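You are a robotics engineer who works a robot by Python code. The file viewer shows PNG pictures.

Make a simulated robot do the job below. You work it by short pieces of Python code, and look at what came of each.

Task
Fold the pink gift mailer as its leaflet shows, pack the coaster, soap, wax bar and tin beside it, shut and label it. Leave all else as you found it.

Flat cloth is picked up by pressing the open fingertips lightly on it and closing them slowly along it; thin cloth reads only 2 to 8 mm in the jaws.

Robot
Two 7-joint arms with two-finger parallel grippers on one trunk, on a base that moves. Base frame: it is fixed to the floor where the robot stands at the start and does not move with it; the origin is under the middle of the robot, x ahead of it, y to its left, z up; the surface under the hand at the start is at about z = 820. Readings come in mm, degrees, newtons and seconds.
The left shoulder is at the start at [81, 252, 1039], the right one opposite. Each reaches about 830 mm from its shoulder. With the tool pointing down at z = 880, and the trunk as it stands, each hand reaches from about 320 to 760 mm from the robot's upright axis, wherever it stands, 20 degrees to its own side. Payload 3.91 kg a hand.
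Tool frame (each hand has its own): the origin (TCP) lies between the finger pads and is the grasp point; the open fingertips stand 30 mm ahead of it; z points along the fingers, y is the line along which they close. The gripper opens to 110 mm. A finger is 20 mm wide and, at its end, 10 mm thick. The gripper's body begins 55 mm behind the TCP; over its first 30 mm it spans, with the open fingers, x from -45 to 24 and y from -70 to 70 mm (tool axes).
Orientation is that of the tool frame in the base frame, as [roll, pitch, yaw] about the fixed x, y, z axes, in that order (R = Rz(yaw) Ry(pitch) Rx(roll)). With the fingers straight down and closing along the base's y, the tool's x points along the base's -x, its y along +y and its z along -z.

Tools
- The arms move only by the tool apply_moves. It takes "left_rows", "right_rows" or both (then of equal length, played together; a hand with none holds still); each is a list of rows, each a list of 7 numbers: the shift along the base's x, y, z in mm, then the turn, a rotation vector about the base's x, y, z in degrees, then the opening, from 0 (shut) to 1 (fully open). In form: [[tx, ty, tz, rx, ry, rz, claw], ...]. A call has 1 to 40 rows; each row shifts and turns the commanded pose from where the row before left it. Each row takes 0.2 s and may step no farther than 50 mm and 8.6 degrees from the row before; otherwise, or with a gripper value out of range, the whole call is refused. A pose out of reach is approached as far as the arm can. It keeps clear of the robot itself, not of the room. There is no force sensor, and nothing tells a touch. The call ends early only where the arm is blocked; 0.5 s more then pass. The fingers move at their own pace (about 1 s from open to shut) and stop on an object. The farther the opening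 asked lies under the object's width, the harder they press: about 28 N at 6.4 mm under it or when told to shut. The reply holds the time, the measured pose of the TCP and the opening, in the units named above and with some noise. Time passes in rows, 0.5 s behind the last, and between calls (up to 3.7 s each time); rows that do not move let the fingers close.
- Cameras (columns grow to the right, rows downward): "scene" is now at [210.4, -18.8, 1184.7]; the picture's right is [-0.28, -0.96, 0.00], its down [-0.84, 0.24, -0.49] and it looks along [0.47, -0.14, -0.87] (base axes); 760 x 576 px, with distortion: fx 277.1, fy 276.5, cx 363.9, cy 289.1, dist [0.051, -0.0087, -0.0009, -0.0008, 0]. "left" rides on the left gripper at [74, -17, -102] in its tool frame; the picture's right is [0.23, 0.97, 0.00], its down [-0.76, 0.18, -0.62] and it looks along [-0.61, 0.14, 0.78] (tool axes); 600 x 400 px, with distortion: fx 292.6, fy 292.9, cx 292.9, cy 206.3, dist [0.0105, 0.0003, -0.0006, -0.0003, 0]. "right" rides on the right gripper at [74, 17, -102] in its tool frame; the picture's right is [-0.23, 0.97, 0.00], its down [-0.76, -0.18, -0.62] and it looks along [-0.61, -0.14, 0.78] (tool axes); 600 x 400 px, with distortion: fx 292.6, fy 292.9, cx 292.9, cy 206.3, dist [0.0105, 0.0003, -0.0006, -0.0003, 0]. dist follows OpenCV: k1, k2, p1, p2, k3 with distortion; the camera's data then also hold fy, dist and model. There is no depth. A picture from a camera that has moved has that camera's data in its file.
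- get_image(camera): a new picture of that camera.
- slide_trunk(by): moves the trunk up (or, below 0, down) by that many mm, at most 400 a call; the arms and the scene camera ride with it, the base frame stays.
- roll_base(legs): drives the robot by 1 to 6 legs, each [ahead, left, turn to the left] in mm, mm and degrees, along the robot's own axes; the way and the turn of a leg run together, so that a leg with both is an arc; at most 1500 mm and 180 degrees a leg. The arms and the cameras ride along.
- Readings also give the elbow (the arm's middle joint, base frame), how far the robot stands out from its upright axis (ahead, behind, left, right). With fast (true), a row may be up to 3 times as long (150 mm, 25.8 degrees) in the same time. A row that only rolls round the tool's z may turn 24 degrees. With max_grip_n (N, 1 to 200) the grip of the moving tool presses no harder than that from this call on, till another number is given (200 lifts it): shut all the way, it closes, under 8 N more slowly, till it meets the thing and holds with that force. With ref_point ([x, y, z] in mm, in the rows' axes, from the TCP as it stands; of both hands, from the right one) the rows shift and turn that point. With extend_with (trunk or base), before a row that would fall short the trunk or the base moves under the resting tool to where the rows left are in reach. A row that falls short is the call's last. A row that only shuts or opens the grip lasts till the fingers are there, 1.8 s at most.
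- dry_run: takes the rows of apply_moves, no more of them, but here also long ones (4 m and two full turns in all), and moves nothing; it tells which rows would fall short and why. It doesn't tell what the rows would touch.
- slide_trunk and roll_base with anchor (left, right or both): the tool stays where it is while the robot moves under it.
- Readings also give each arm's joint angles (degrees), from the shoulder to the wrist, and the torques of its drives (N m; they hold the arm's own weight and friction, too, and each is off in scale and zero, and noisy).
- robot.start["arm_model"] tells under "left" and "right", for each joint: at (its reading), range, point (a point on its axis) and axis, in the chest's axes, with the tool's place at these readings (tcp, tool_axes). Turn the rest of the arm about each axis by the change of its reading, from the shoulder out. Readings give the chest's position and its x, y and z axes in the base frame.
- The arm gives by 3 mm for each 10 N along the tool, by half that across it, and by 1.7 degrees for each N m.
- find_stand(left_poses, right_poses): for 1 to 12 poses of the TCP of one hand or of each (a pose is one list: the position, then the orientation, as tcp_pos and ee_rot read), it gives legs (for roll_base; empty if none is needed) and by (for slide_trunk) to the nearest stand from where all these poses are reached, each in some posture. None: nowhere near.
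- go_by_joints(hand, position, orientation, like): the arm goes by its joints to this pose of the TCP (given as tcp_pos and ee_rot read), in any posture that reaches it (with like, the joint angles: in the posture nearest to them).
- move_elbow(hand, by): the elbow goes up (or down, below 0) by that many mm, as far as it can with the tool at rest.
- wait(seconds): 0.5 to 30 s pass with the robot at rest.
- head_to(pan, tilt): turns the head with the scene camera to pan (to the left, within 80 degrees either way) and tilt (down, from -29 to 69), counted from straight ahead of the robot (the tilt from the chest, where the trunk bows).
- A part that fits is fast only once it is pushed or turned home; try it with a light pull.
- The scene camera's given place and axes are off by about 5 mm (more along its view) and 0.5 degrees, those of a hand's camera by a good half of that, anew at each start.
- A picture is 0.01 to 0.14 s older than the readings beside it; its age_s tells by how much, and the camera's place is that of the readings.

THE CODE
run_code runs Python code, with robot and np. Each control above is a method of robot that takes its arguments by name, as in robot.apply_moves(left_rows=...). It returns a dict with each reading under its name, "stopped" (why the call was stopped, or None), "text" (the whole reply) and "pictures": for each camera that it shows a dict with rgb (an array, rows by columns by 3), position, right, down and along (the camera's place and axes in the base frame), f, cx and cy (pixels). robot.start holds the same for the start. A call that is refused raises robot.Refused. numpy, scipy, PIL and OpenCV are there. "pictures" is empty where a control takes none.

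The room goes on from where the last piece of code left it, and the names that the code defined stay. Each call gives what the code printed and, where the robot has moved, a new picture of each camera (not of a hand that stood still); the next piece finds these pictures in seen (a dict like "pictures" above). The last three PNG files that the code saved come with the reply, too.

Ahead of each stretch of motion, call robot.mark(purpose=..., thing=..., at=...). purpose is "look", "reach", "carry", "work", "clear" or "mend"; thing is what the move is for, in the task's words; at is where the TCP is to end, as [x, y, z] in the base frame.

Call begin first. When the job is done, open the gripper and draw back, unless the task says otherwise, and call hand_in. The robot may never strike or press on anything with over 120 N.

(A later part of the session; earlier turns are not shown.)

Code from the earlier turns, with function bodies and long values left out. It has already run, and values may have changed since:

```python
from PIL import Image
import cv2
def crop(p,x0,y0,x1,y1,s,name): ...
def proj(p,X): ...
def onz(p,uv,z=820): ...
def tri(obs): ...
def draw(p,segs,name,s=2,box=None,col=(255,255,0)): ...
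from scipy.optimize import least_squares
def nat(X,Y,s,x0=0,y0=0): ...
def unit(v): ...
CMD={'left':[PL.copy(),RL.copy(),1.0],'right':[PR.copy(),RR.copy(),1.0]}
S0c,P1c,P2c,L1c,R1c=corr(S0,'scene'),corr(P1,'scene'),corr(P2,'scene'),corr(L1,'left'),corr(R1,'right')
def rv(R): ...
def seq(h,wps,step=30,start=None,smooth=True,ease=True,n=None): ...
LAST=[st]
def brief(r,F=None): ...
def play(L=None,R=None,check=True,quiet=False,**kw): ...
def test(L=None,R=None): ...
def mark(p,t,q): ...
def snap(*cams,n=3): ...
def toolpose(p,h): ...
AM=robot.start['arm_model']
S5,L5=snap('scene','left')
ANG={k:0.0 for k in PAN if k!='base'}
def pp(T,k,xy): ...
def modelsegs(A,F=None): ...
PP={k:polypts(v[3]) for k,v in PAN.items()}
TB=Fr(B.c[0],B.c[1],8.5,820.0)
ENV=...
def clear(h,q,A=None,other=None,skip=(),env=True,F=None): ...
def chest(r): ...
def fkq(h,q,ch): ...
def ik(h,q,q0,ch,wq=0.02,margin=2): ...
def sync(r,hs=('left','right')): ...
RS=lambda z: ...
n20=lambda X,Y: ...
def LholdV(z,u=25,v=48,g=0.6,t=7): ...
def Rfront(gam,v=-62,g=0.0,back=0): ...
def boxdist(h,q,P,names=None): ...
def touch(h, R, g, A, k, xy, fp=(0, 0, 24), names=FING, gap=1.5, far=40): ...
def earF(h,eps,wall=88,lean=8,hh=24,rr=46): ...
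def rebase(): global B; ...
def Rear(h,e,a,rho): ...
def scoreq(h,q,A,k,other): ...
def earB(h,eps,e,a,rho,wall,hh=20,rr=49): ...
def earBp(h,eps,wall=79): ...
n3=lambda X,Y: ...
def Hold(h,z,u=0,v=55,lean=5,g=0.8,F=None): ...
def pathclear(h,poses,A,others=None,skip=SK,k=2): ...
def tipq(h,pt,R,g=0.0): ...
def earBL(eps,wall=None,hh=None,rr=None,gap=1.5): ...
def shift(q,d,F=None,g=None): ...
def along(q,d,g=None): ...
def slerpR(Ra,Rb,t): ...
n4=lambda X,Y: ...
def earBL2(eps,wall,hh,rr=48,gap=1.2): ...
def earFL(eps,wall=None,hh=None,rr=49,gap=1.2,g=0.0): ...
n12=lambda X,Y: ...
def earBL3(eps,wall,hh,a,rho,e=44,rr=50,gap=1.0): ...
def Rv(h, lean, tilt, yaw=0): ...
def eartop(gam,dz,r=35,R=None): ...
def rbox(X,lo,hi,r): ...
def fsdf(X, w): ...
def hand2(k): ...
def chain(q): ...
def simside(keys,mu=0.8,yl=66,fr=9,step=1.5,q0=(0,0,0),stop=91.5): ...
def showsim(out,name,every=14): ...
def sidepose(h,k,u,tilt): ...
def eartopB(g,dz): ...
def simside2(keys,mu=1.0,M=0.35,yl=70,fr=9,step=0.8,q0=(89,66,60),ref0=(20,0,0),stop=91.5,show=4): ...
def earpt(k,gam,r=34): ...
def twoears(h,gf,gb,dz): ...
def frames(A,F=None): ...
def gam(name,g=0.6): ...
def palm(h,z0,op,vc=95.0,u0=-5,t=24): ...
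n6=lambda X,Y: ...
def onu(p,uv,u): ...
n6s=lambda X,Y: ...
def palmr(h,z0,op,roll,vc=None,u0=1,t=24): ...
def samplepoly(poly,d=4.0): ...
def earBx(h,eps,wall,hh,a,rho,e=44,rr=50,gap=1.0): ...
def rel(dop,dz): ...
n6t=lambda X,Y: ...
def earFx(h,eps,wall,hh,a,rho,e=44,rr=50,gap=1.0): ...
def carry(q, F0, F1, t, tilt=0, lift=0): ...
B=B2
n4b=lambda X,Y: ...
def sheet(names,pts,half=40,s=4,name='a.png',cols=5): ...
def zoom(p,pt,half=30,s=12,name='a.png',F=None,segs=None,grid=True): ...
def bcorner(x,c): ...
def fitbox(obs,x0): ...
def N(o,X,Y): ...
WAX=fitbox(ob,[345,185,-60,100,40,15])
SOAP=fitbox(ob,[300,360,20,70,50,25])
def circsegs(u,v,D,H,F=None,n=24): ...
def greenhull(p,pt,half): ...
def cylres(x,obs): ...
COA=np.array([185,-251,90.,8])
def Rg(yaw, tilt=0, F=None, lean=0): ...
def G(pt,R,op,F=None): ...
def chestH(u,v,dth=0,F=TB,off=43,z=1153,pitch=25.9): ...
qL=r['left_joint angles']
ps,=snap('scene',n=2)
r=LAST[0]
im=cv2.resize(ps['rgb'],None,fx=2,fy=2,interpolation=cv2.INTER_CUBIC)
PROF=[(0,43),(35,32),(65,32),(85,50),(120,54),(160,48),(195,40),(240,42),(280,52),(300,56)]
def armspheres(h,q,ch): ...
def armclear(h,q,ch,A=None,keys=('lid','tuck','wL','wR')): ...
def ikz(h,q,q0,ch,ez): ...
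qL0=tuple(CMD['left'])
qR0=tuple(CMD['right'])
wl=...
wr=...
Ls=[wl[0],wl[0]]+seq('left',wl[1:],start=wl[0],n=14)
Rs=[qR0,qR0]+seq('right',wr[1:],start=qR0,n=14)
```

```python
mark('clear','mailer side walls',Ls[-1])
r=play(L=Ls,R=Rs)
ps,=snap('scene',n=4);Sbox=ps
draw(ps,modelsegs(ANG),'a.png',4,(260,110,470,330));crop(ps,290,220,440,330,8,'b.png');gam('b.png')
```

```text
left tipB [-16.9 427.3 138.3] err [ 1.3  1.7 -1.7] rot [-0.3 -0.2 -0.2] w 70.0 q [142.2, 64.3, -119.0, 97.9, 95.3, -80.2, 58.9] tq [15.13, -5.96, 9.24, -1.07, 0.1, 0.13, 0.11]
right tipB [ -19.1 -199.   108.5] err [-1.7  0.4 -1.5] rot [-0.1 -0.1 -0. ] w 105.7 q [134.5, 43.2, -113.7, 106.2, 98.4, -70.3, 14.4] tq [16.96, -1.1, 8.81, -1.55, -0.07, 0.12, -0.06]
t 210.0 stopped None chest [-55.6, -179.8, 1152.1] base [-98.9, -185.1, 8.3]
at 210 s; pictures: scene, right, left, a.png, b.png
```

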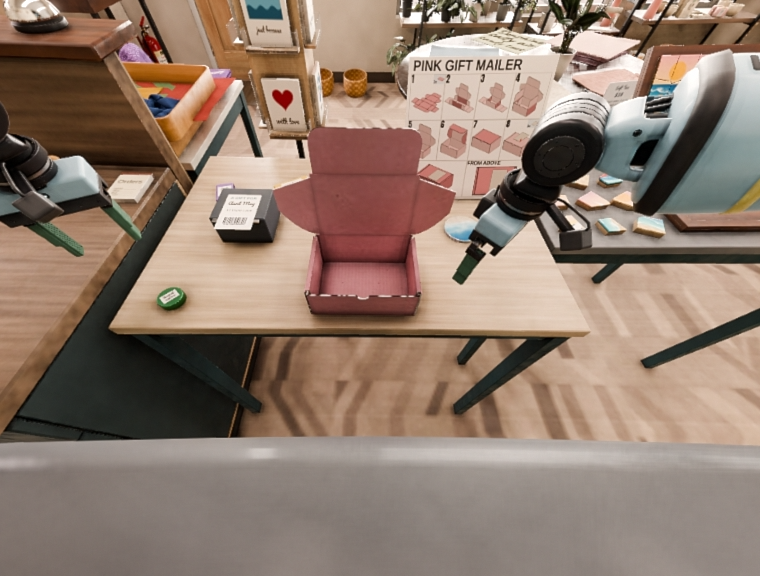

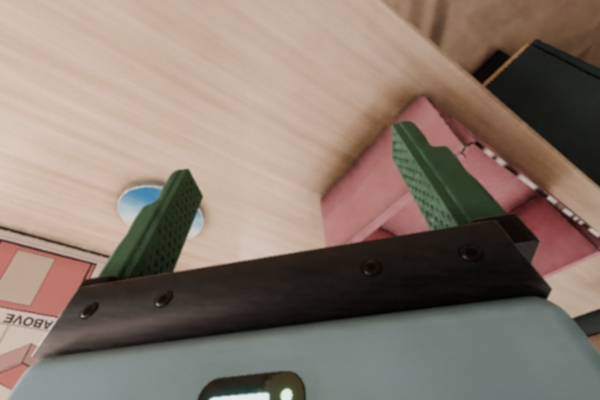

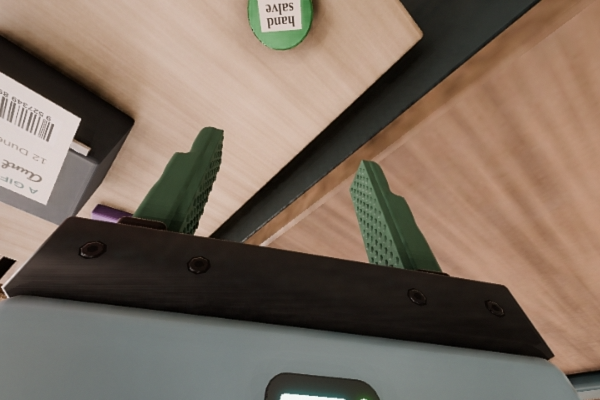

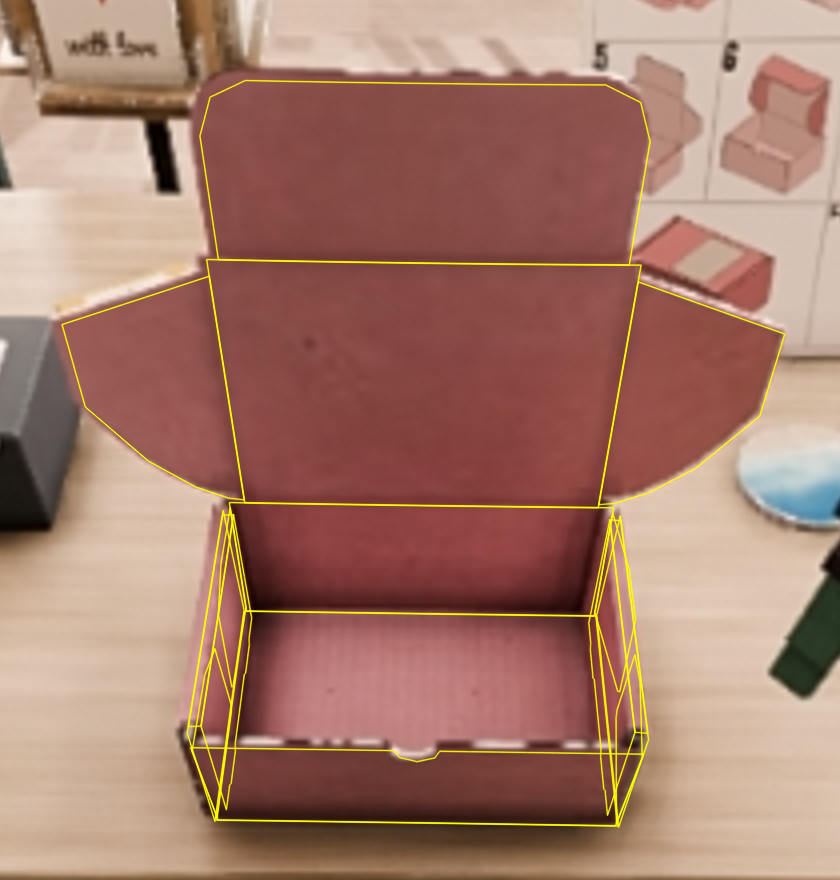

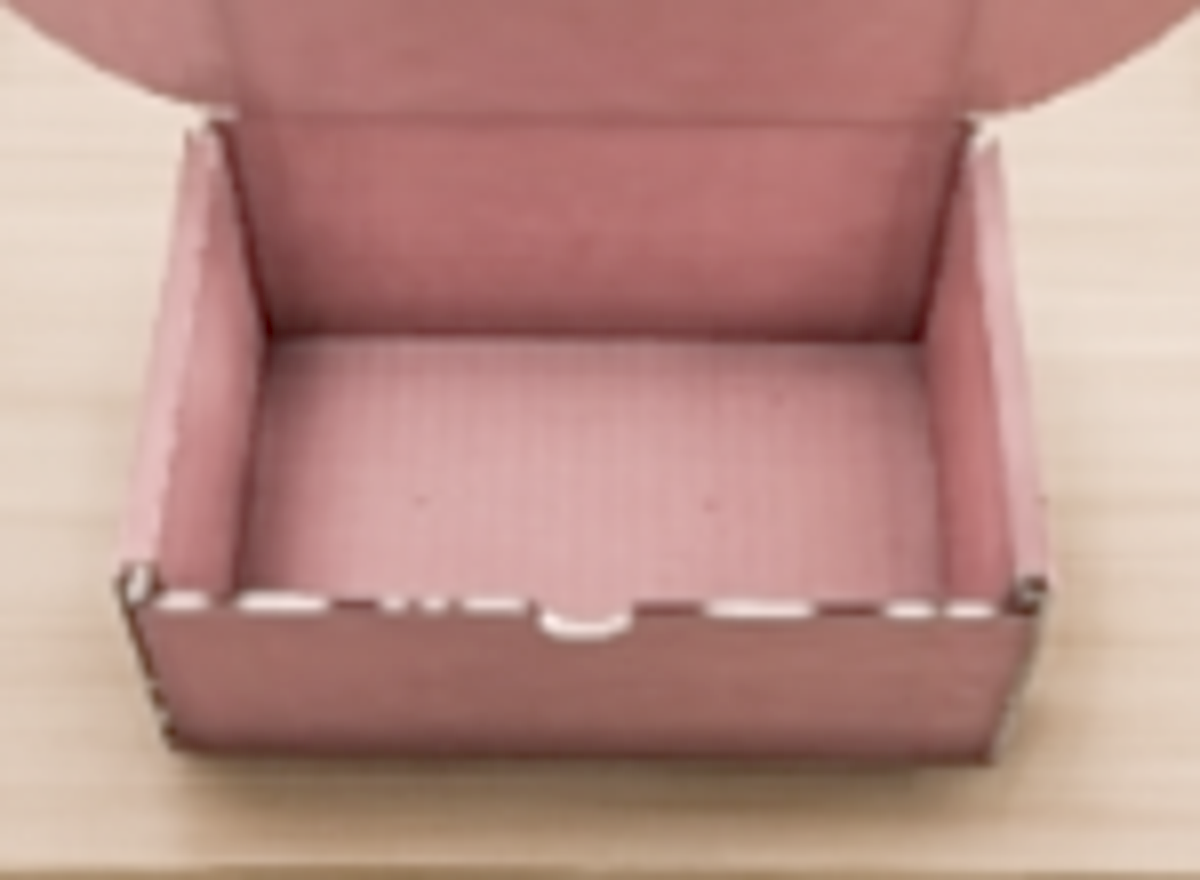

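```python
LA,RA=snap('left','right',n=4)
robot.mark(purpose='reach',thing='coaster and soap',at=[float(v) for v in np.round(TB.w([185,-251,32]),1)])
r=robot.roll_base(legs=[[139,30,-13]]);LAST[0]=r;sync(r);brief(r,TB)
bx,by,bh=r['robot x, y, heading'];print(np.round(TB.l(np.array([bx,by,820.])),1),bh-8.5)
ps,pl,pr=snap('scene','left','right',n=4);SB,LB,RB=ps,pl,pr
```

```text
left tipB [217.4 304.8 138.8] err [0. 0. 0.] rot [0. 0. 0.] w 70.0 q [142.3, 64.2, -118.9, 97.9, 95.3, -80.2, 59.0] tq [14.25, -5.88, 8.86, -0.43, -0.01, 0.27, 0.03]
right tipB [  66.  -300.7  109.2] err [0. 0. 0.] rot [0. 0. 0.] w 105.7 q [134.5, 43.2, -113.7, 106.2, 98.4, -70.3, 14.4] tq [16.67, -0.98, 8.48, -1.56, -0.13, 0.15, -0.07]
t 211.9 stopped None chest [83.7, -156.1, 1154.6] base [38.9, -153.1, -4.6]
[-384.8   11.6    0. ] -13.1
at 212 s; pictures: scene, right, left
```

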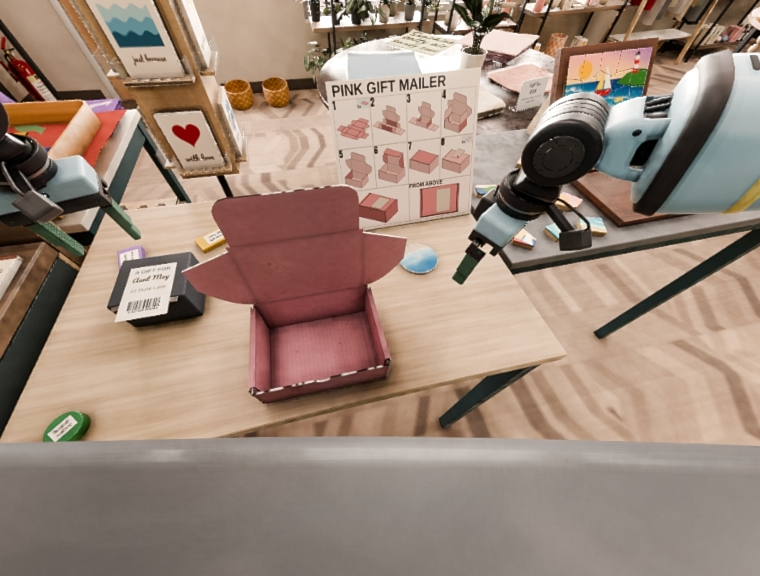

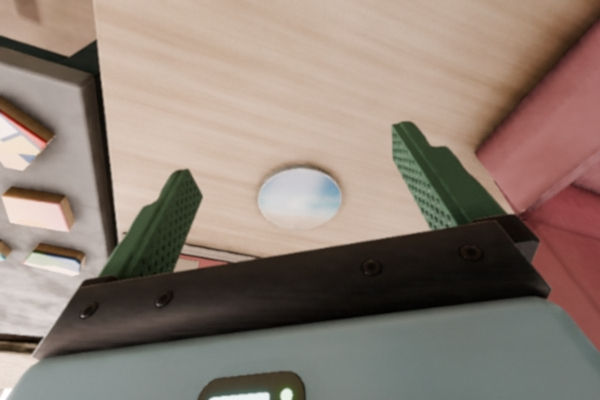

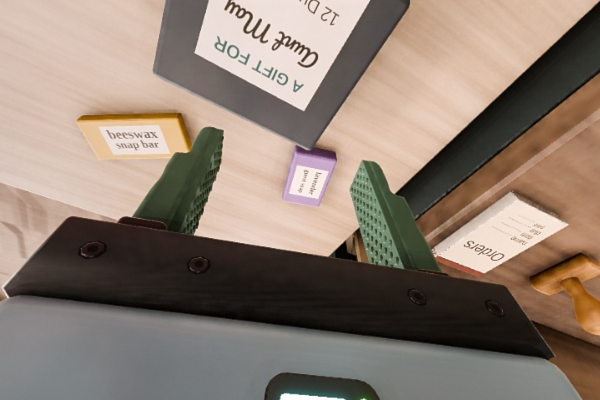

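```python
def boxsegs(x):
    S=[]
    for z,c in((0,(255,0,0)),(1,(0,255,255))):
        P=[bcorner(x,(a,b,z)) for a,b in((1,1),(1,-1),(-1,-1),(-1,1))]
        S+=[(P[i],P[(i+1)%4],c) for i in range(4)]
    return S
t1,o1=zoom(LB,(316,371,8),40,6,None,segs=boxsegs(SOAP));t2,o2=zoom(LB,(358,194,5),60,4,None,segs=boxsegs(WAX));t3,o3=zoom(RB,(185,-251,5),48,5,None,segs=circsegs(*COA))
Image.fromarray(np.hstack([t1,t2,t3])).save('a.png');print(o1,o2,o3)
draw(SB,modelsegs(ANG),'b.png',4,(170,170,420,420))
crop(LB,130,0,430,170,4,'c.png')
```

```text
(267, 141, 6) (77, 80, 4) (251, 153, 5)
at 212 s; pictures: a.png, b.png, c.png
```

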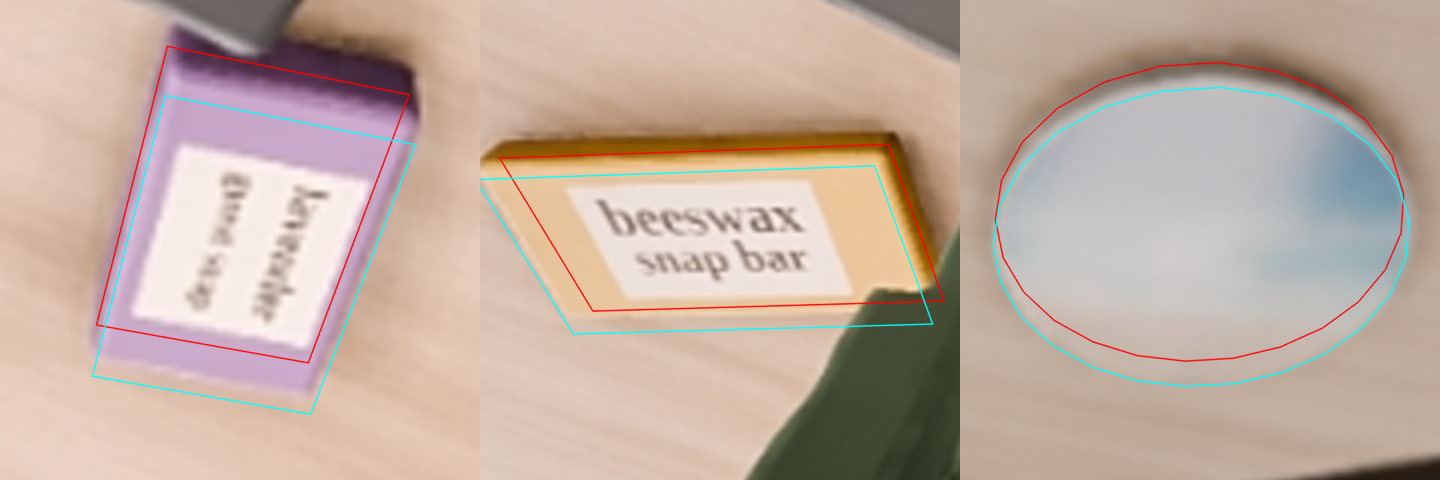

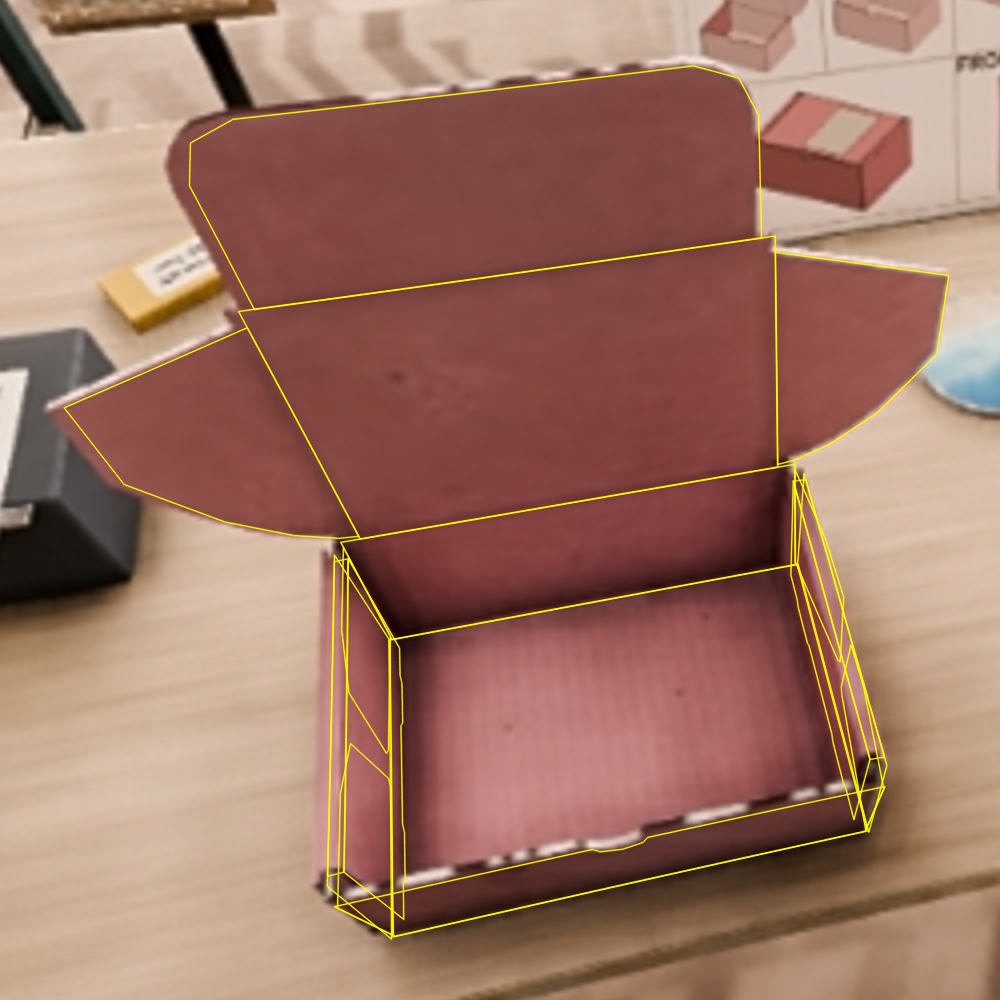

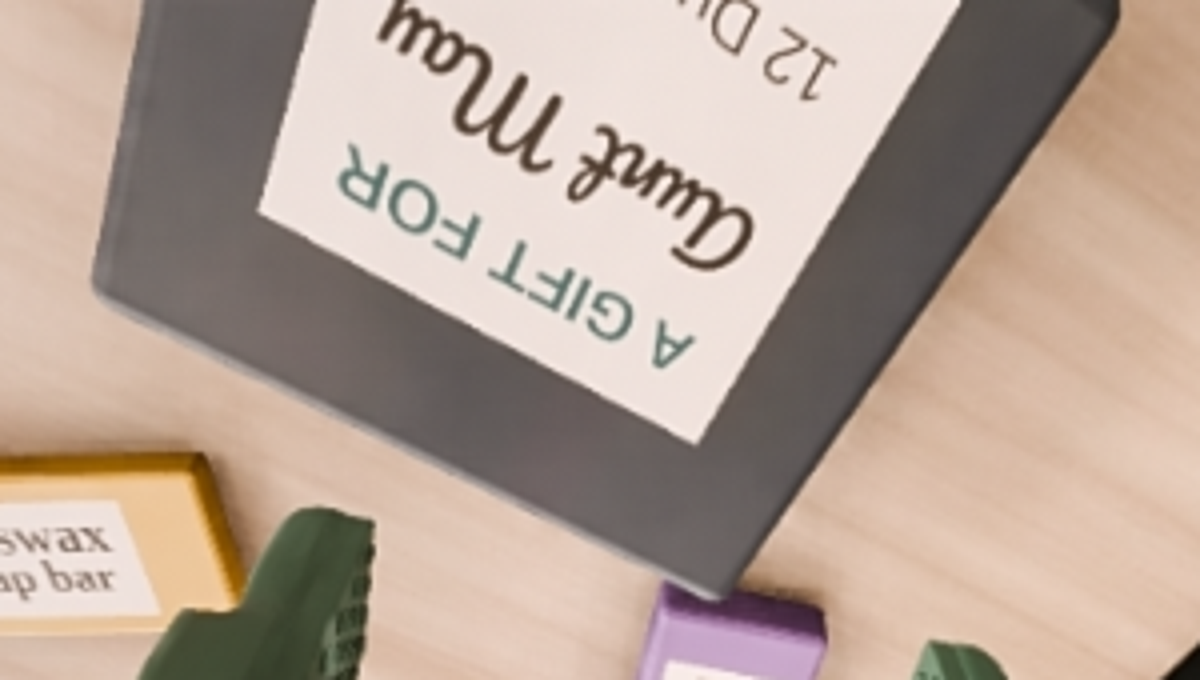

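```python
ob=[(LB,(-1,-1,1),N(o1,168,78)),(LB,(-1,1,1),N(o1,420,122)),(LB,(1,1,1),N(o1,313,393)),(LB,(1,-1,1),N(o1,92,352)),(LB,(-1,-1,0),N(o1,172,26)),(LB,(-1,1,0),N(o1,415,68))]
SOAP=fitbox(ob,SOAP)
ob=[(LB,(1,-1,1),N(o2,-6,162)),(LB,(-1,-1,1),N(o2,398,153)),(LB,(-1,1,1),N(o2,455,300)),(LB,(1,1,1),N(o2,85,318)),(LB,(1,-1,0),N(o2,20,143)),(LB,(-1,-1,0),N(o2,413,133))]
WAX=fitbox(ob,WAX)
crop(LA,0,20,160,240,5,'a.png');crop(SB,100,240,220,340,9,'b.png');t,o5=zoom(S5,(180,270,60),70,7,'c.png');print(o5)
```

```text
[311.2 369.2  15.7  65.4  43.8  15.9] rms 0.4
[352.2 193.7 -58.9  98.9  42.5  10.7] rms 0.56
(159, 182, 7)
at 212 s; pictures: a.png, b.png, c.png
```

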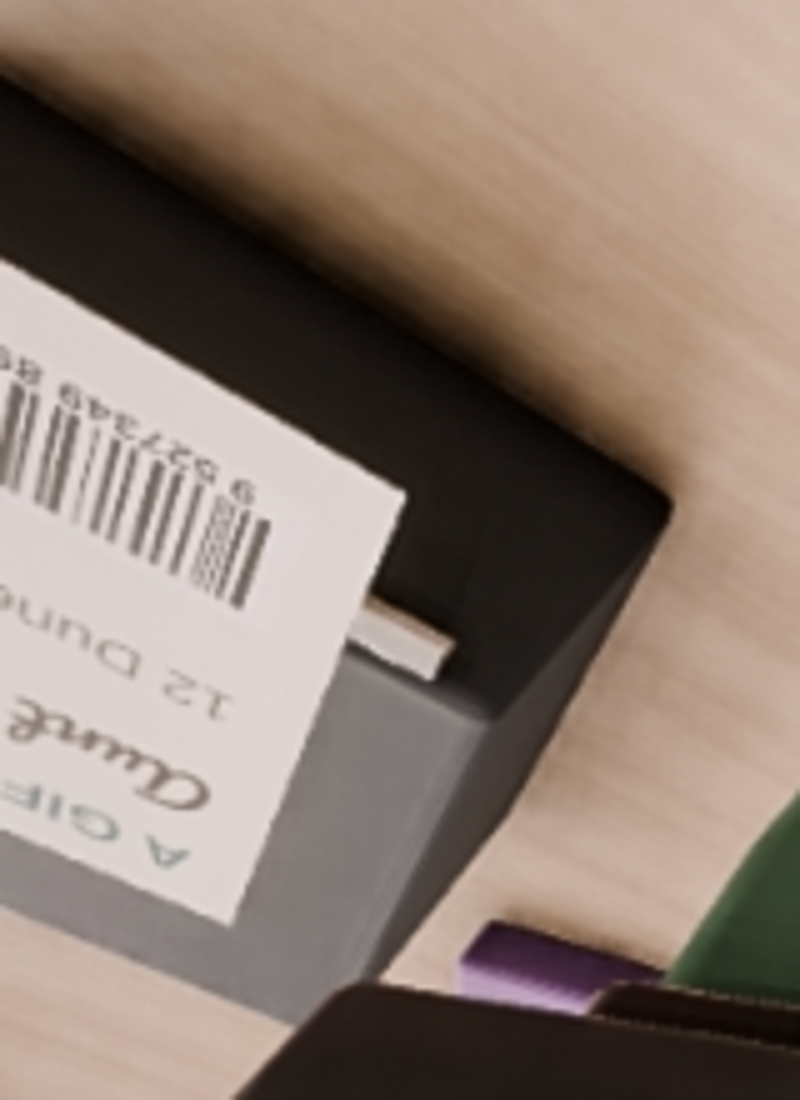

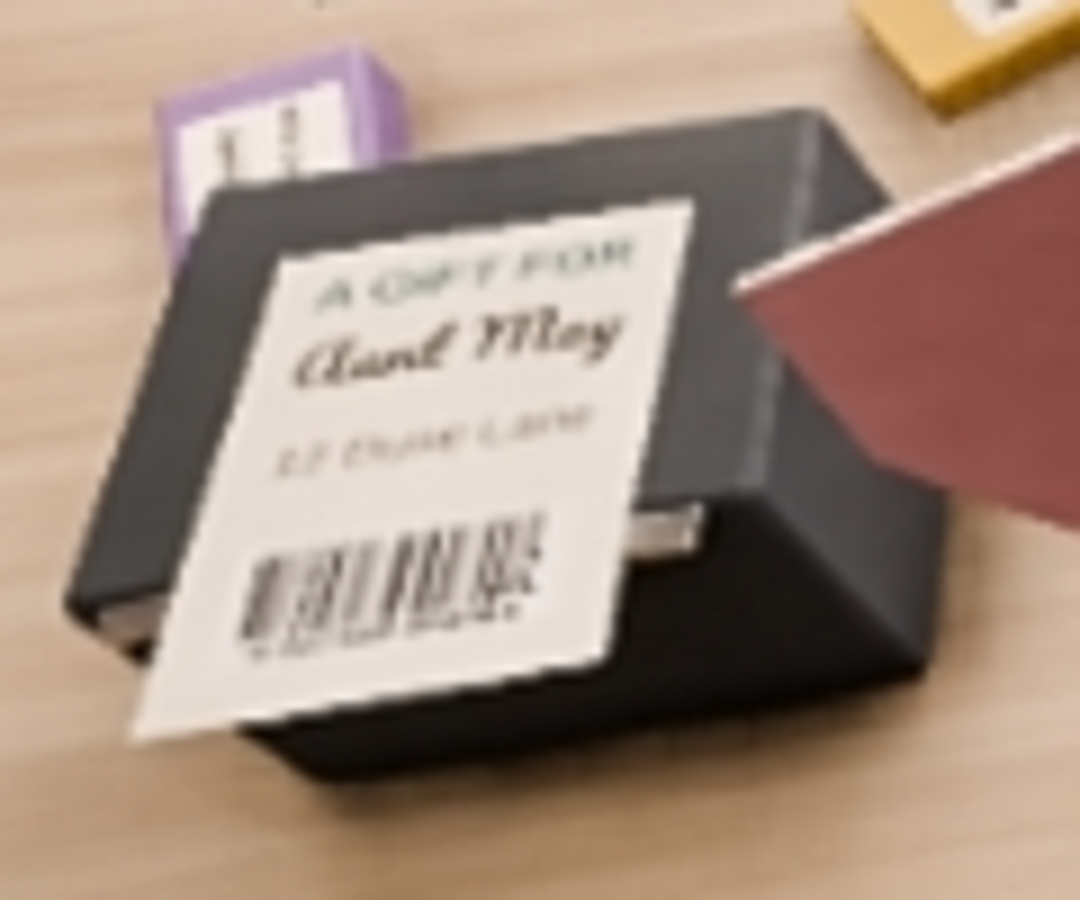

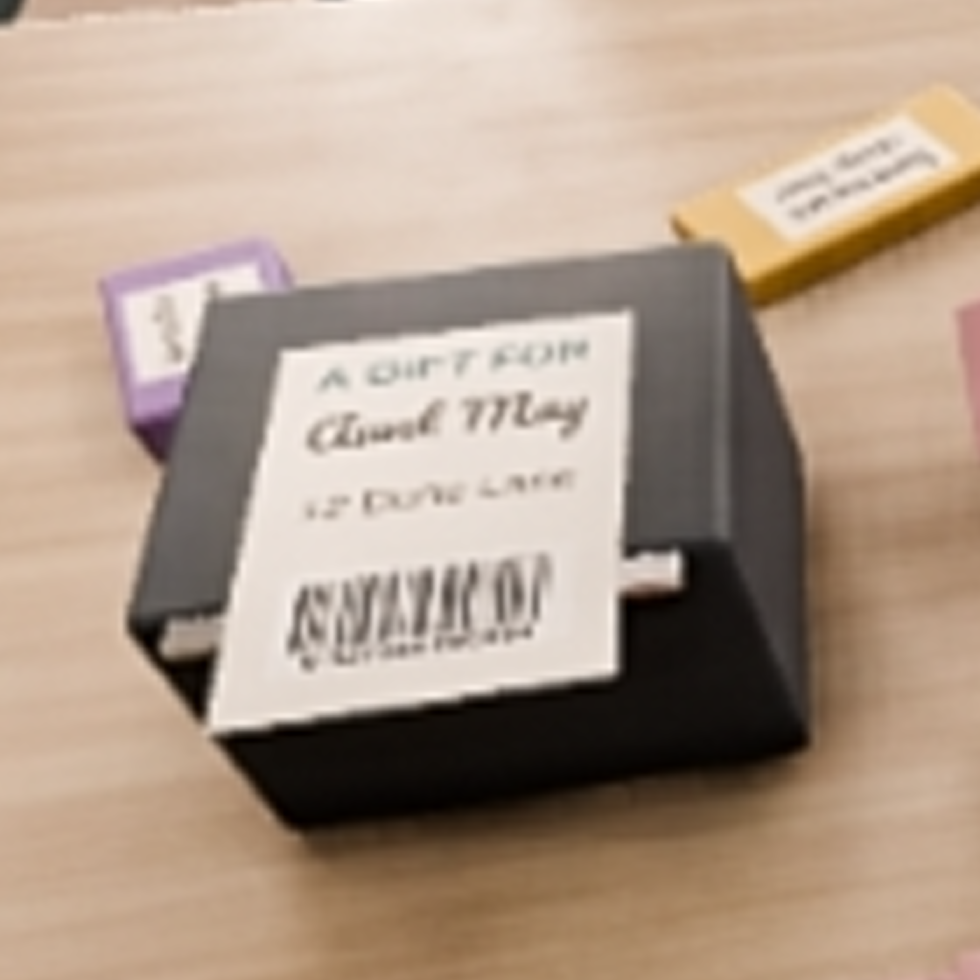

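```python
oA=(0,20,5);oS=(100,240,9);oL=(130,0,4)
pts={'label far-left':[(LA,N(oA,233,925)),(SB,N(oS,279,257)),(S5,N(o5,281,351)),(LB,N(oL,697,445))],
'label far-right':[(SB,N(oS,695,201)),(S5,N(o5,634,310)),(LB,N(oL,258,212))],
'label near-left':[(LA,N(oA,406,493)),(SB,N(oS,129,743)),(S5,N(o5,207,734))],
'label near-right':[(SB,N(oS,606,656)),(S5,N(o5,619,674)),(L1c,nat(697,414,2))],
'disp top far-left':[(SB,N(oS,212,186)),(S5,N(o5,210,297)),(LB,N(oL,720,600))],
'disp top far-right':[(SB,N(oS,815,107)),(S5,N(o5,722,241)),(LB,N(oL,92,290))],
'disp top near-left':[(LA,N(oA,487,718)),(SB,N(oS,64,605)),(S5,N(o5,127,622))],
'disp top near-right':[(SB,N(oS,752,488)),(S5,N(o5,722,537))],
'disp bot near-left':[(LA,N(oA,674,505)),(SB,N(oS,320,783)),(S5,N(o5,290,830))],
'lip near-left':[(LA,N(oA,457,645)),(S5,N(o5,163,650)),(SB,N(oS,98,632))]}
DP={}
for k,o in pts.items():
    X,e=tri(o);DP[k]=TB.l(X);print(k,np.round(DP[k],1),[x.tolist() for x in e])
```

```text
label far-left [216.6 310.9  77.3] [[-0.7, 1.1], [0.1, 0.7], [0.3, 0.1], [-0.2, 0.8]]
label far-right [217.4 235.   76.3] [[-0.3, 0.3], [-0.2, 0.3], [-2.0, 0.9]]
label near-left [102.9 311.3  75.5] [[-0.3, 0.7], [0.2, 0.3], [-0.0, -0.0]]
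label near-right [105.6 236.3  72.4] [[0.2, 0.4], [-0.3, -0.1], [-0.3, 0.7]]
disp top far-left [241.7 329.7  76.6] [[-0.4, 0.5], [0.3, -0.2], [-0.6, 0.6]]
disp top far-right [241.7 214.9  75.1] [[-0.3, 0.3], [0.0, 0.2], [-1.5, 1.0]]
disp top near-left [138.2 331.5  74.4] [[-0.2, 0.8], [-0.0, 0.3], [0.3, 0.0]]
disp top near-right [140.2 215.5  73.3] [[0.0, 0.0], [-0.0, -0.0]]
disp bot near-left [137.9 331.8   3.1] [[-0.0, 0.3], [0.1, 0.4], [0.0, -0.3]]
lip near-left [129.3 323.7  73.7] [[-0.9, 2.5], [0.3, 0.1], [0.3, 1.1]]
at 212 s; pictures: none, as the robot has not moved
```

```python
def boxcloud(u0,u1,v0,v1,z0,z1,st=5,F=None):
    g=np.stack(np.meshgrid(*[np.linspace(a,b,max(2,int((b-a)/st)+1)) for a,b in((u0,u1),(v0,v1),(z0,z1))]),-1).reshape(-1,3)
    k=(np.isclose(g[:,0],u0)|np.isclose(g[:,0],u1)|np.isclose(g[:,1],v0)|np.isclose(g[:,1],v1)|np.isclose(g[:,2],z1))
    return (F or TB).w(g[k])
ENV['disp']=boxcloud(137,243,214,332,0,77);ENV['label']=boxcloud(102,140,235,312,74,77,4)
ANG.update(du=1.5,dv=2.5)
Rco=Rg(36,6);Rso=Rg(SOAP[2],14)
qc=G((185,-251,2.2),Rco,110);qs=G((SOAP[0],SOAP[1],4.5),Rso,68)
Rs=seq('right',[G((150,-268,70),Rco,110),G((183,-252,24),Rco,110),qc],n=10)
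Ls=seq('left',[G((280,350,108),Rg(15.5,10),70),G((SOAP[0]-3,SOAP[1]-1,40),Rso,68),qs],n=10)
pathclear('left',Ls,ANG,skip=('table',));pathclear('right',Rs,ANG,skip=('table',))
mark('reach','coaster (right hand) and soap (left hand)',qc)
r=play(L=Ls,R=Rs,quiet=True);brief(r,TB)
```

```text
0 [215. 320. 138.] 0.64 [(59.7, 'f-tip', 'disp'), (60.1, 'f+tip', 'disp')]
1 [230. 332. 133.] 0.64 [(55.0, 'f-tip', 'disp'), (58.9, 'f+tip', 'disp')]
2 [249. 346. 124.] 0.64 [(48.7, 'f-tip', 'disp'), (57.6, 'f+tip', 'disp')]
3 [264. 357. 113.] 0.64 [(46.8, 'f-tip', 'disp'), (58.7, 'f+tip', 'disp')]
4 [276. 365.  98.] 0.63 [(48.2, 'f-tip', 'disp'), (58.4, 'f-', 'disp')]
5 [286. 372.  77.] 0.63 [(53.0, 'f-tip', 'disp'), (53.5, 'f-', 'disp')]
6 [294. 377.  53.] 0.62 [(51.2, 'f+tip', 'table'), (51.2, 'f-tip', 'table')]
7 [298. 379.  30.] 0.62 [(28.1, 'f+tip', 'table'), (28.1, 'f-tip', 'table')]
8 [299. 380.  13.] 0.62 [(10.5, 'f+tip', 'table'), (10.5, 'f-tip', 'table')]
9 [300. 380.   4.] 0.62 [(2.1, 'f+tip', 'table'), (2.1, 'f-tip', 'table')]
0 [  73. -291.  108.] 0.98 [(76.9, 'rail', 'wR'), (79.5, 'f+', 'wR')]
1 [  89. -285.  104.] 0.99 [(65.1, 'rail', 'wR'), (68.1, 'f+', 'wR')]
2 [ 109. -277.   96.] 0.99 [(54.0, 'rail', 'wR'), (57.0, 'f+', 'wR')]
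3 [ 126. -270.   86.] 0.99 [(49.8, 'rail', 'wR'), (51.0, 'f+', 'wR')]
4 [ 143. -262.   75.] 1.0 [(49.9, 'f+', 'wR'), (51.0, 'rail', 'wR')]
5 [ 158. -255.   62.] 1.0 [(52.2, 'f+', 'wR'), (53.2, 'f-tip', 'coaster')]
6 [ 172. -248.   45.] 1.0 [(35.9, 'f-tip', 'coaster'), (37.1, 'f+tip', 'coaster')]
7 [ 181. -243.   26.] 1.0 [(17.9, 'f-tip', 'coaster'), (18.3, 'f+tip', 'coaster')]
8 [ 183. -242.   10.] 1.0 [(9.1, 'f+tip', 'table'), (9.1, 'f-tip', 'table')]
9 [ 183. -242.    2.] 1.0 [(1.2, 'f+tip', 'table'), (1.2, 'f-tip', 'table')]
left tipB [312.9 369.5   5. ] err [1.9 0.5 0.5] rot [-0.2  0.3 -0.2] w 68.7 q [122.7, 56.9, -120.7, 73.1, 90.7, -57.2, 46.6] tq [16.87, -1.22, 7.46, -0.64, -0.06, 0.32, 0.03]
right tipB [ 187.8 -249.4    0.7] err [ 2.8  1.8 -1.5] rot [-0.3  0.   0.1] w 108.9 q [117.4, 20.0, -112.2, 70.0, 99.0, -64.2, -1.0] tq [20.91, 1.16, 7.77, -1.36, -0.07, 0.12, -0.07]
t 214.5 stopped None chest [83.6, -156.0, 1152.8] base [39.2, -153.1, -4.6]
at 215 s; pictures: scene, right, left
```

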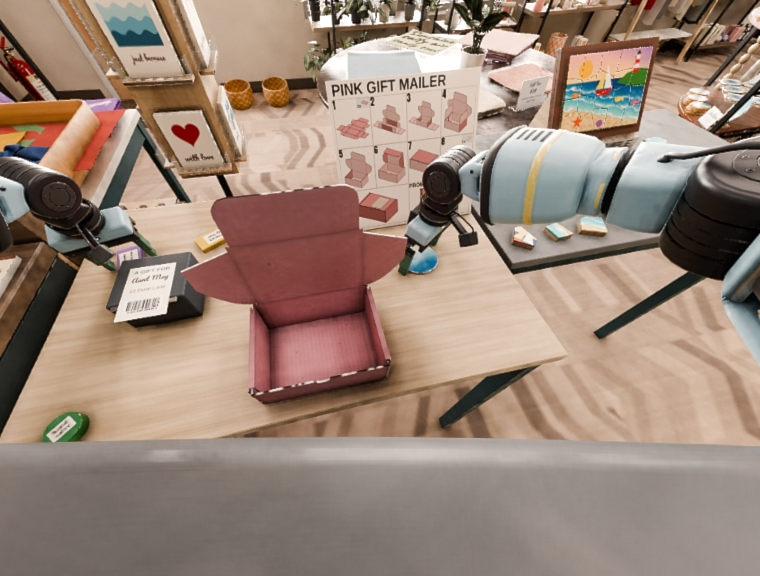

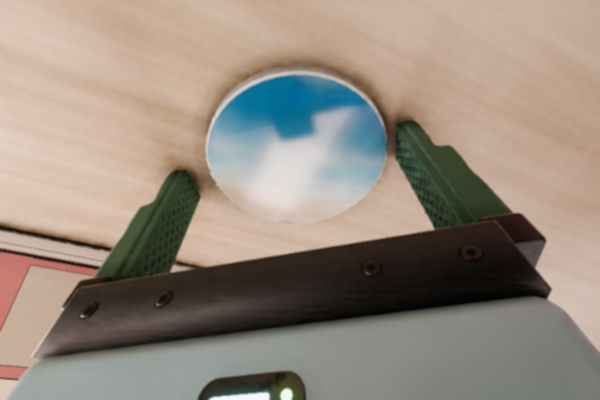

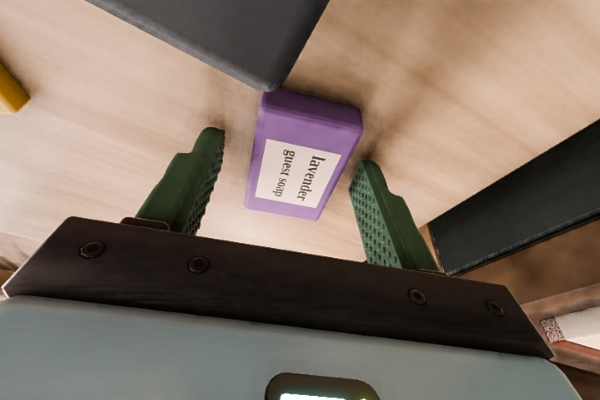

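```python
pl,pr=snap('left','right',n=2)
P,R=toolpose(pr,'right');tp=P+R@[0,0,30]
E=np.array([(207,150),(386,143),(300,74),(297,222),(232,95),(362,92),(228,198),(362,196)],float)
X=(onz(pr,E,828)-tp)@R
s=least_squares(lambda x:np.hypot(X[:,0]-x[0],X[:,1]-x[1])-x[2],[0,0,45]);print('coaster centre in tool x,y, radius',np.round(s.x,1),np.round(s.fun,1),TB.l(tp))
P,R=toolpose(pl,'left');tp=P+R@[0,0,30]
X=(onz(pl,np.array([(260,107),(363,127),(317,221),(245,206)],float),836)-tp)@Rg(SOAP[2],0);print(np.round(X,1),np.round(X.mean(0),1))
```

```text
coaster centre in tool x,y, radius [ 2.1  4.7 44.5] [-0.3  0.1 -0.8 -0.   0.2  0.8  0.4 -0.4] [ 188.35007058 -251.86603832    1.88597424]
[[ 35.8 -19.3 -12.8]
 [ 37.4  22.8 -12.8]
 [-31.3  23.5 -12.8]
 [-29.3 -19.3 -12.8]] [  3.1   1.9 -12.8]
at 215 s; pictures: none, as the robot has not moved
```

```python
rebase();print(np.round(TB.l(B.w([0,0,0])),1),B.th-TB.th)
qc2=(qc[0],qc[1],84/110);qs2=(qs[0],qs[1],39/110)
r=play(L=[qs2]*3,R=[qc2]*3,quiet=True);print(r['left_gripper_width'],r['right_gripper_width'])
Rcb=Rg(45,6,B)
Rs=seq('right',[G((180,-254,35),Rco,84),G((95,-272,108),Rg(38,6),84),G((5,-205,118),Rg(42,6),84),G((2,-90,116),Rcb,84,B),G((5,-36,98),Rcb,84,B)],n=15)
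Ls=seq('left',[G((SOAP[0]-2,SOAP[1],45),Rso,39),G((285,360,112),Rso,39),G((200,325,125),Rg(10,12),39)],n=15)
pathclear('right',Rs,ANG,skip=('table','coaster'));pathclear('left',Ls[::2],ANG,skip=('table',))
ok=84<r['right_gripper_width']<92 and 39<r['left_gripper_width']<47
if ok:
    mark('carry','coaster (right hand); soap lifted (left hand)',Rs[-1])
    r=play(L=Ls,R=Rs)
```

```text
B [ 7.1 -3.5  0. ] -0.9
[ 7.1 -3.5  0. ] -0.9000000000000004
44.3 88.4
0 [ 181. -246.   14.] 0.76 [(13.1, 'f+tip', 'table'), (13.1, 'f-tip', 'table')]
1 [ 176. -248.   37.] 0.76 [(35.8, 'f+tip', 'table'), (35.8, 'f-tip', 'table')]
2 [ 160. -255.   64.] 0.76 [(54.5, 'rail', 'wR'), (56.2, 'body', 'wR')]
3 [ 133. -263.   88.] 0.76 [(44.9, 'rail', 'wR'), (48.0, 'body', 'wR')]
4 [ 104. -268.  105.] 0.76 [(46.2, 'rail', 'wR'), (53.4, 'body', 'wR')]
5 [  76. -263.  111.] 0.76 [(57.2, 'rail', 'wR'), (61.8, 'f+', 'wR')]
6 [  43. -246.  115.] 0.76 [(64.0, 'plug', 'wR'), (72.7, 'rail', 'wR')]
7 [  14. -222.  117.] 0.76 [(68.7, 'plug', 'wR'), (79.9, 'rail', 'wR')]
8 [   1. -199.  118.] 0.76 [(64.5, 'plug', 'wR'), (64.7, 'f+tip', 'oR')]
9 [  -1. -171.  118.] 0.76 [(45.5, 'f+tip', 'oR'), (45.5, 'f+tip', 'sR')]
10 [  -0. -136.  117.] 0.76 [(35.2, 'f-', 'wR'), (36.1, 'rail', 'wR')]
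11 [   2. -101.  116.] 0.76 [(26.0, 'rail', 'wR'), (31.2, 'f-', 'wR')]
12 [  3. -69. 112.] 0.76 [(20.8, 'rail', 'wR'), (25.6, 'rail', 'lid')]
13 [  4. -47. 103.] 0.76 [(18.9, 'wrist', 'tuck'), (19.0, 'rail', 'lid')]
14 [  5. -36.  98.] 0.76 [(17.5, 'wrist', 'tuck'), (18.1, 'rail', 'lid')]
0 [298. 377.  10.] 0.35 [(7.6, 'f+tip', 'table'), (7.6, 'f-tip', 'table')]
1 [297. 377.  37.] 0.35 [(34.7, 'f+tip', 'table'), (34.7, 'f-tip', 'table')]
2 [292. 376.  70.] 0.35 [(54.6, 'f-', 'disp'), (55.6, 'f-tip', 'disp')]
3 [280. 371. 102.] 0.35 [(52.6, 'f-tip', 'disp'), (61.8, 'f-', 'disp')]
4 [265. 365. 115.] 0.35 [(47.0, 'f-tip', 'disp'), (58.3, 'f+tip', 'disp')]
5 [240. 354. 121.] 0.35 [(42.2, 'f-tip', 'disp'), (52.6, 'f+tip', 'disp')]
6 [208. 340. 125.] 0.35 [(45.4, 'f-tip', 'disp'), (49.1, 'f+tip', 'disp')]
7 [188. 332. 125.] 0.35 [(46.0, 'f-tip', 'disp'), (47.1, 'f+tip', 'disp')]
left tipB [189.7 330.8 125.6] err [ 2.  -0.7  0.6] rot [-0.1 -0.  -0. ] w 44.0 q [144.4, 71.5, -121.0, 107.2, 86.9, -77.0, 57.8] tq [12.39, -6.38, 8.9, -0.36, -0.01, 0.25, 0.03]
right tipB [  5.8 -36.8  97.8] err [ 0.7 -0.7 -0.2] rot [-0.2 -0.1 -0.1] w 88.4 q [132.8, 8.7, -107.2, 109.1, 97.2, -66.8, 40.3] tq [15.73, 2.5, 8.67, -2.19, -0.16, 0.19, -0.12]
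t 219.2 stopped None chest [83.6, -156.5, 1152.5] base [39.2, -153.1, -4.6]
at 219 s; pictures: scene, right, left
```

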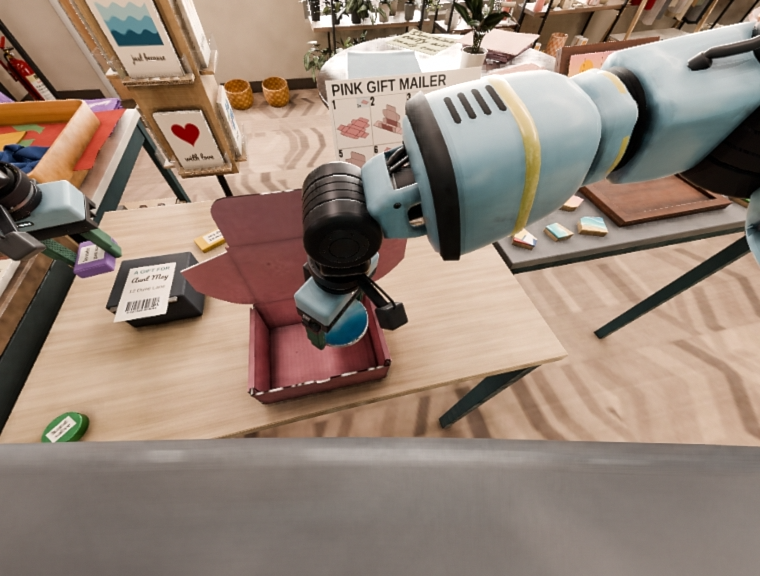

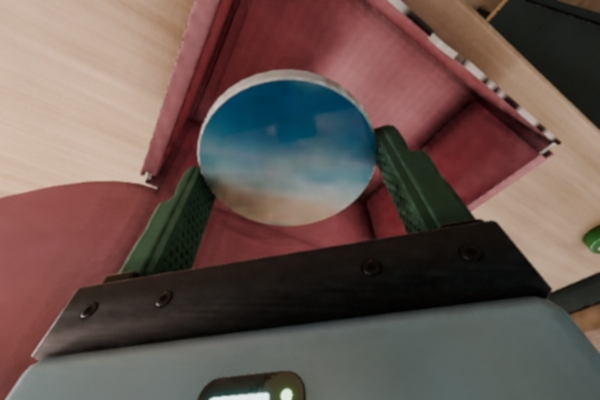

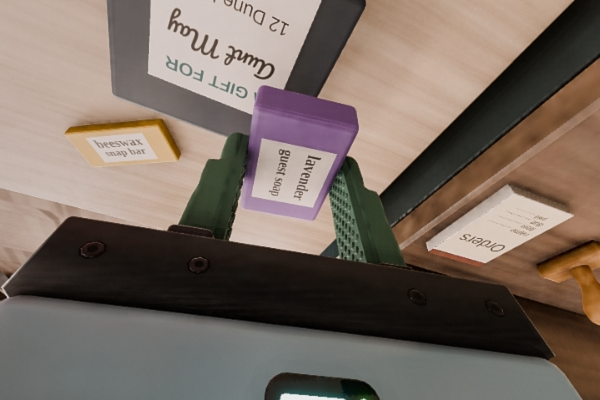

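```python
pl,pr=snap('left','right',n=3);LC,RC=pl,pr
draw(pr,modelsegs(ANG),'a.png',2);gam('a.png',0.7)
qp=G((7,-33,4.8),Rcb,84,B)
print(clear('right',(qp[0],qp[1],96/110),ANG)[:8])
s,e=ik('right',qp,r['right_joint angles'],chest(r));print(s,e,armclear('right',s,chest(r)))
```

```text
[(2.2, 'f+tip', 'base'), (2.2, 'f-tip', 'base'), (3.8, 'f+tip', 'table'), (3.8, 'f-tip', 'table'), (5.4, 'f-', 'iR'), (5.4, 'f-', 'sR'), (6.2, 'rail', 'iR'), (6.2, 'rail', 'sR')]
[ 123.6    5.2 -115.   105.1   86.6  -60.2   42.8] 0.0 49.7
at 219 s; pictures: a.png
```

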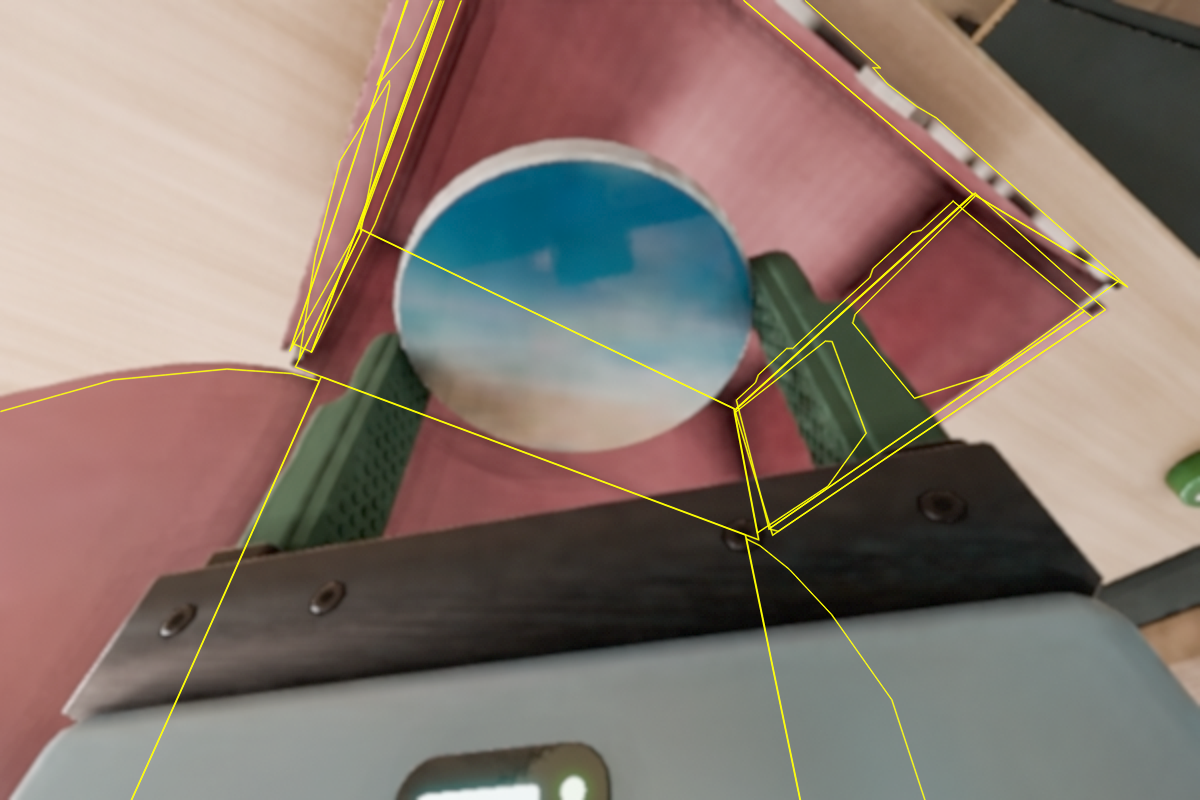

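```python
Rs=seq('right',[G((7,-33,60),Rcb,84,B),G((7,-33,12),Rcb,84,B),qp],n=7)
qo=(qp[0],qp[1],96/110)
mark('carry','coaster',qp)
r=play(R=Rs+[qo,qo])
pr,=snap('right',n=2);crop(pr,0,0,600,400,2,'a.png');gam('a.png',0.7)
Rsb=Rg(0,14,B)
Rs=seq('right',[shift(qo,(0,0,60)),G((3,-45,112),Rcb,96,B),G((-10,-170,130),Rg(42,6),96),G((-10,-270,135),Rg(42,6),96)],n=16)
Ls=seq('left',[G((110,285,132),Rg(6,8),39),G((42,205,140),Rg(0,4),39),G((16,120,132),Rg(0,5),39),G((6,30,116),Rg(0,11,B),39,B),G((4,-24,98),Rsb,39,B)],n=16)
pathclear('right',Rs,ANG,others=Ls,skip=('table','coaster'));pathclear('left',Ls,ANG,others=Rs,skip=('table',))
test(L=Ls,R=Rs)
```

```text
left tipB [189.7 330.9 125.1] err [ 2.  -0.5  0.2] rot [-0.1  0.1 -0. ] w 44.0 q [144.1, 71.5, -120.9, 107.1, 86.9, -77.0, 57.7] tq [12.46, -6.31, 9.12, -0.42, -0.06, 0.29, 0.03]
right tipB [  9.4 -33.1   5.3] err [ 2.4 -0.   0.5] rot [-0.1  0.  -0.2] w 96.6 q [123.3, 5.3, -114.6, 104.9, 86.6, -60.7, 42.7] tq [16.56, 1.21, 8.32, -0.51, -0.09, 0.08, -0.09]
t 221.3 stopped None chest [83.5, -156.4, 1152.7] base [39.2, -153.1, -4.6]
0 [  7. -33.  13.] 0.87 [(6.1, 'f-', 'iR'), (6.1, 'f-', 'sR')]
1 [  7. -33.  31.] 0.87 [(7.3, 'f-', 'iR'), (7.3, 'f-', 'sR')]
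2 [  7. -33.  54.] 0.87 [(9.1, 'f-', 'iR'), (9.1, 'f-', 'sR')]
3 [  6. -34.  79.] 0.87 [(14.7, 'f-tip', 'iR'), (14.7, 'f-tip', 'sR')]
4 [  4. -40. 105.] 0.87 [(19.3, 'rail', 'lid'), (19.6, 'wrist', 'tuck')]
5 [  2. -50. 115.] 0.87 [(21.9, 'rail', 'lid'), (22.3, 'rail', 'wR')]
6 [ -1. -68. 120.] 0.87 [(25.6, 'rail', 'wR'), (28.6, 'rail', 'lid')]
7 [ -4. -91. 124.] 0.87 [(33.4, 'rail', 'wR'), (33.5, 'f-', 'wR')]
8 [  -8. -119.  126.] 0.87 [(37.7, 'f-', 'wR'), (39.3, 'f-tip', 'wR')]
9 [ -12. -146.  129.] 0.87 [(48.0, 'f+tip', 'oR'), (48.0, 'f+tip', 'sR')]
10 [ -15. -171.  130.] 0.87 [(54.5, 'f+tip', 'oR'), (54.5, 'f+tip', 'sR')]
11 [ -17. -194.  132.] 0.87 [(67.3, 'f+tip', 'oR'), (67.3, 'f+tip', 'sR')]
12 [ -16. -217.  133.] 0.87 [(84.7, 'f+tip', 'oR'), (84.7, 'f+tip', 'sR')]
13 [ -15. -241.  134.] 0.87 [(104.5, 'f+tip', 'oR'), (104.5, 'f+tip', 'sR')]
14 [ -14. -258.  135.] 0.87 [(116.1, 'plug', 'wR'), (118.6, 'rail', 'other')]
15 [ -13. -267.  135.] 0.87 [(116.8, 'rail', 'other'), (118.6, 'body', 'other')]
0 [176. 328. 126.] 0.35 [(46.8, 'f-tip', 'disp'), (47.4, 'f+tip', 'disp')]
1 [153. 320. 127.] 0.35 [(48.6, 'f+tip', 'disp'), (48.6, 'f-tip', 'disp')]
2 [124. 307. 130.] 0.35 [(51.1, 'f-tip', 'label'), (51.6, 'f+tip', 'label')]
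3 [ 98. 290. 132.] 0.35 [(53.6, 'f-tip', 'label'), (53.7, 'f+tip', 'label')]
4 [ 75. 270. 135.] 0.35 [(56.5, 'rail', 'wL'), (59.0, 'f-tip', 'label')]
5 [ 53. 245. 138.] 0.35 [(48.1, 'rail', 'wL'), (51.9, 'f-', 'wL')]
6 [ 36. 218. 140.] 0.35 [(41.1, 'f-', 'wL'), (43.0, 'f-tip', 'wL')]
7 [ 24. 190. 139.] 0.35 [(44.3, 'f-tip', 'wL'), (46.4, 'f-', 'wL')]
8 [ 15. 161. 137.] 0.35 [(50.6, 'body', 'tuck'), (50.8, 'neck', 'tuck')]
9 [  8. 130. 133.] 0.35 [(45.1, 'plug', 'tuck'), (46.7, 'neck', 'tuck')]
10 [  6.  99. 129.] 0.35 [(44.7, 'plug', 'tuck'), (47.6, 'plug', 'lid')]
11 [  6.  69. 124.] 0.35 [(41.7, 'f+tip', 'iL'), (41.7, 'f+tip', 'sL')]
12 [  6.  38. 118.] 0.35 [(45.9, 'f+tip', 'iL'), (45.9, 'f+tip', 'sL')]
13 [  5.   8. 110.] 0.35 [(54.6, 'plug', 'lid'), (54.6, 'plug', 'tuck')]
14 [  4. -14. 102.] 0.35 [(57.0, 'f-tip', 'iR'), (57.0, 'f-tip', 'sR')]
15 [  4. -24.  98.] 0.35 [(46.1, 'f-tip', 'iR'), (46.1, 'f-tip', 'sR')]
16 every row is in reach
at 221 s; pictures: scene, right, a.png
```

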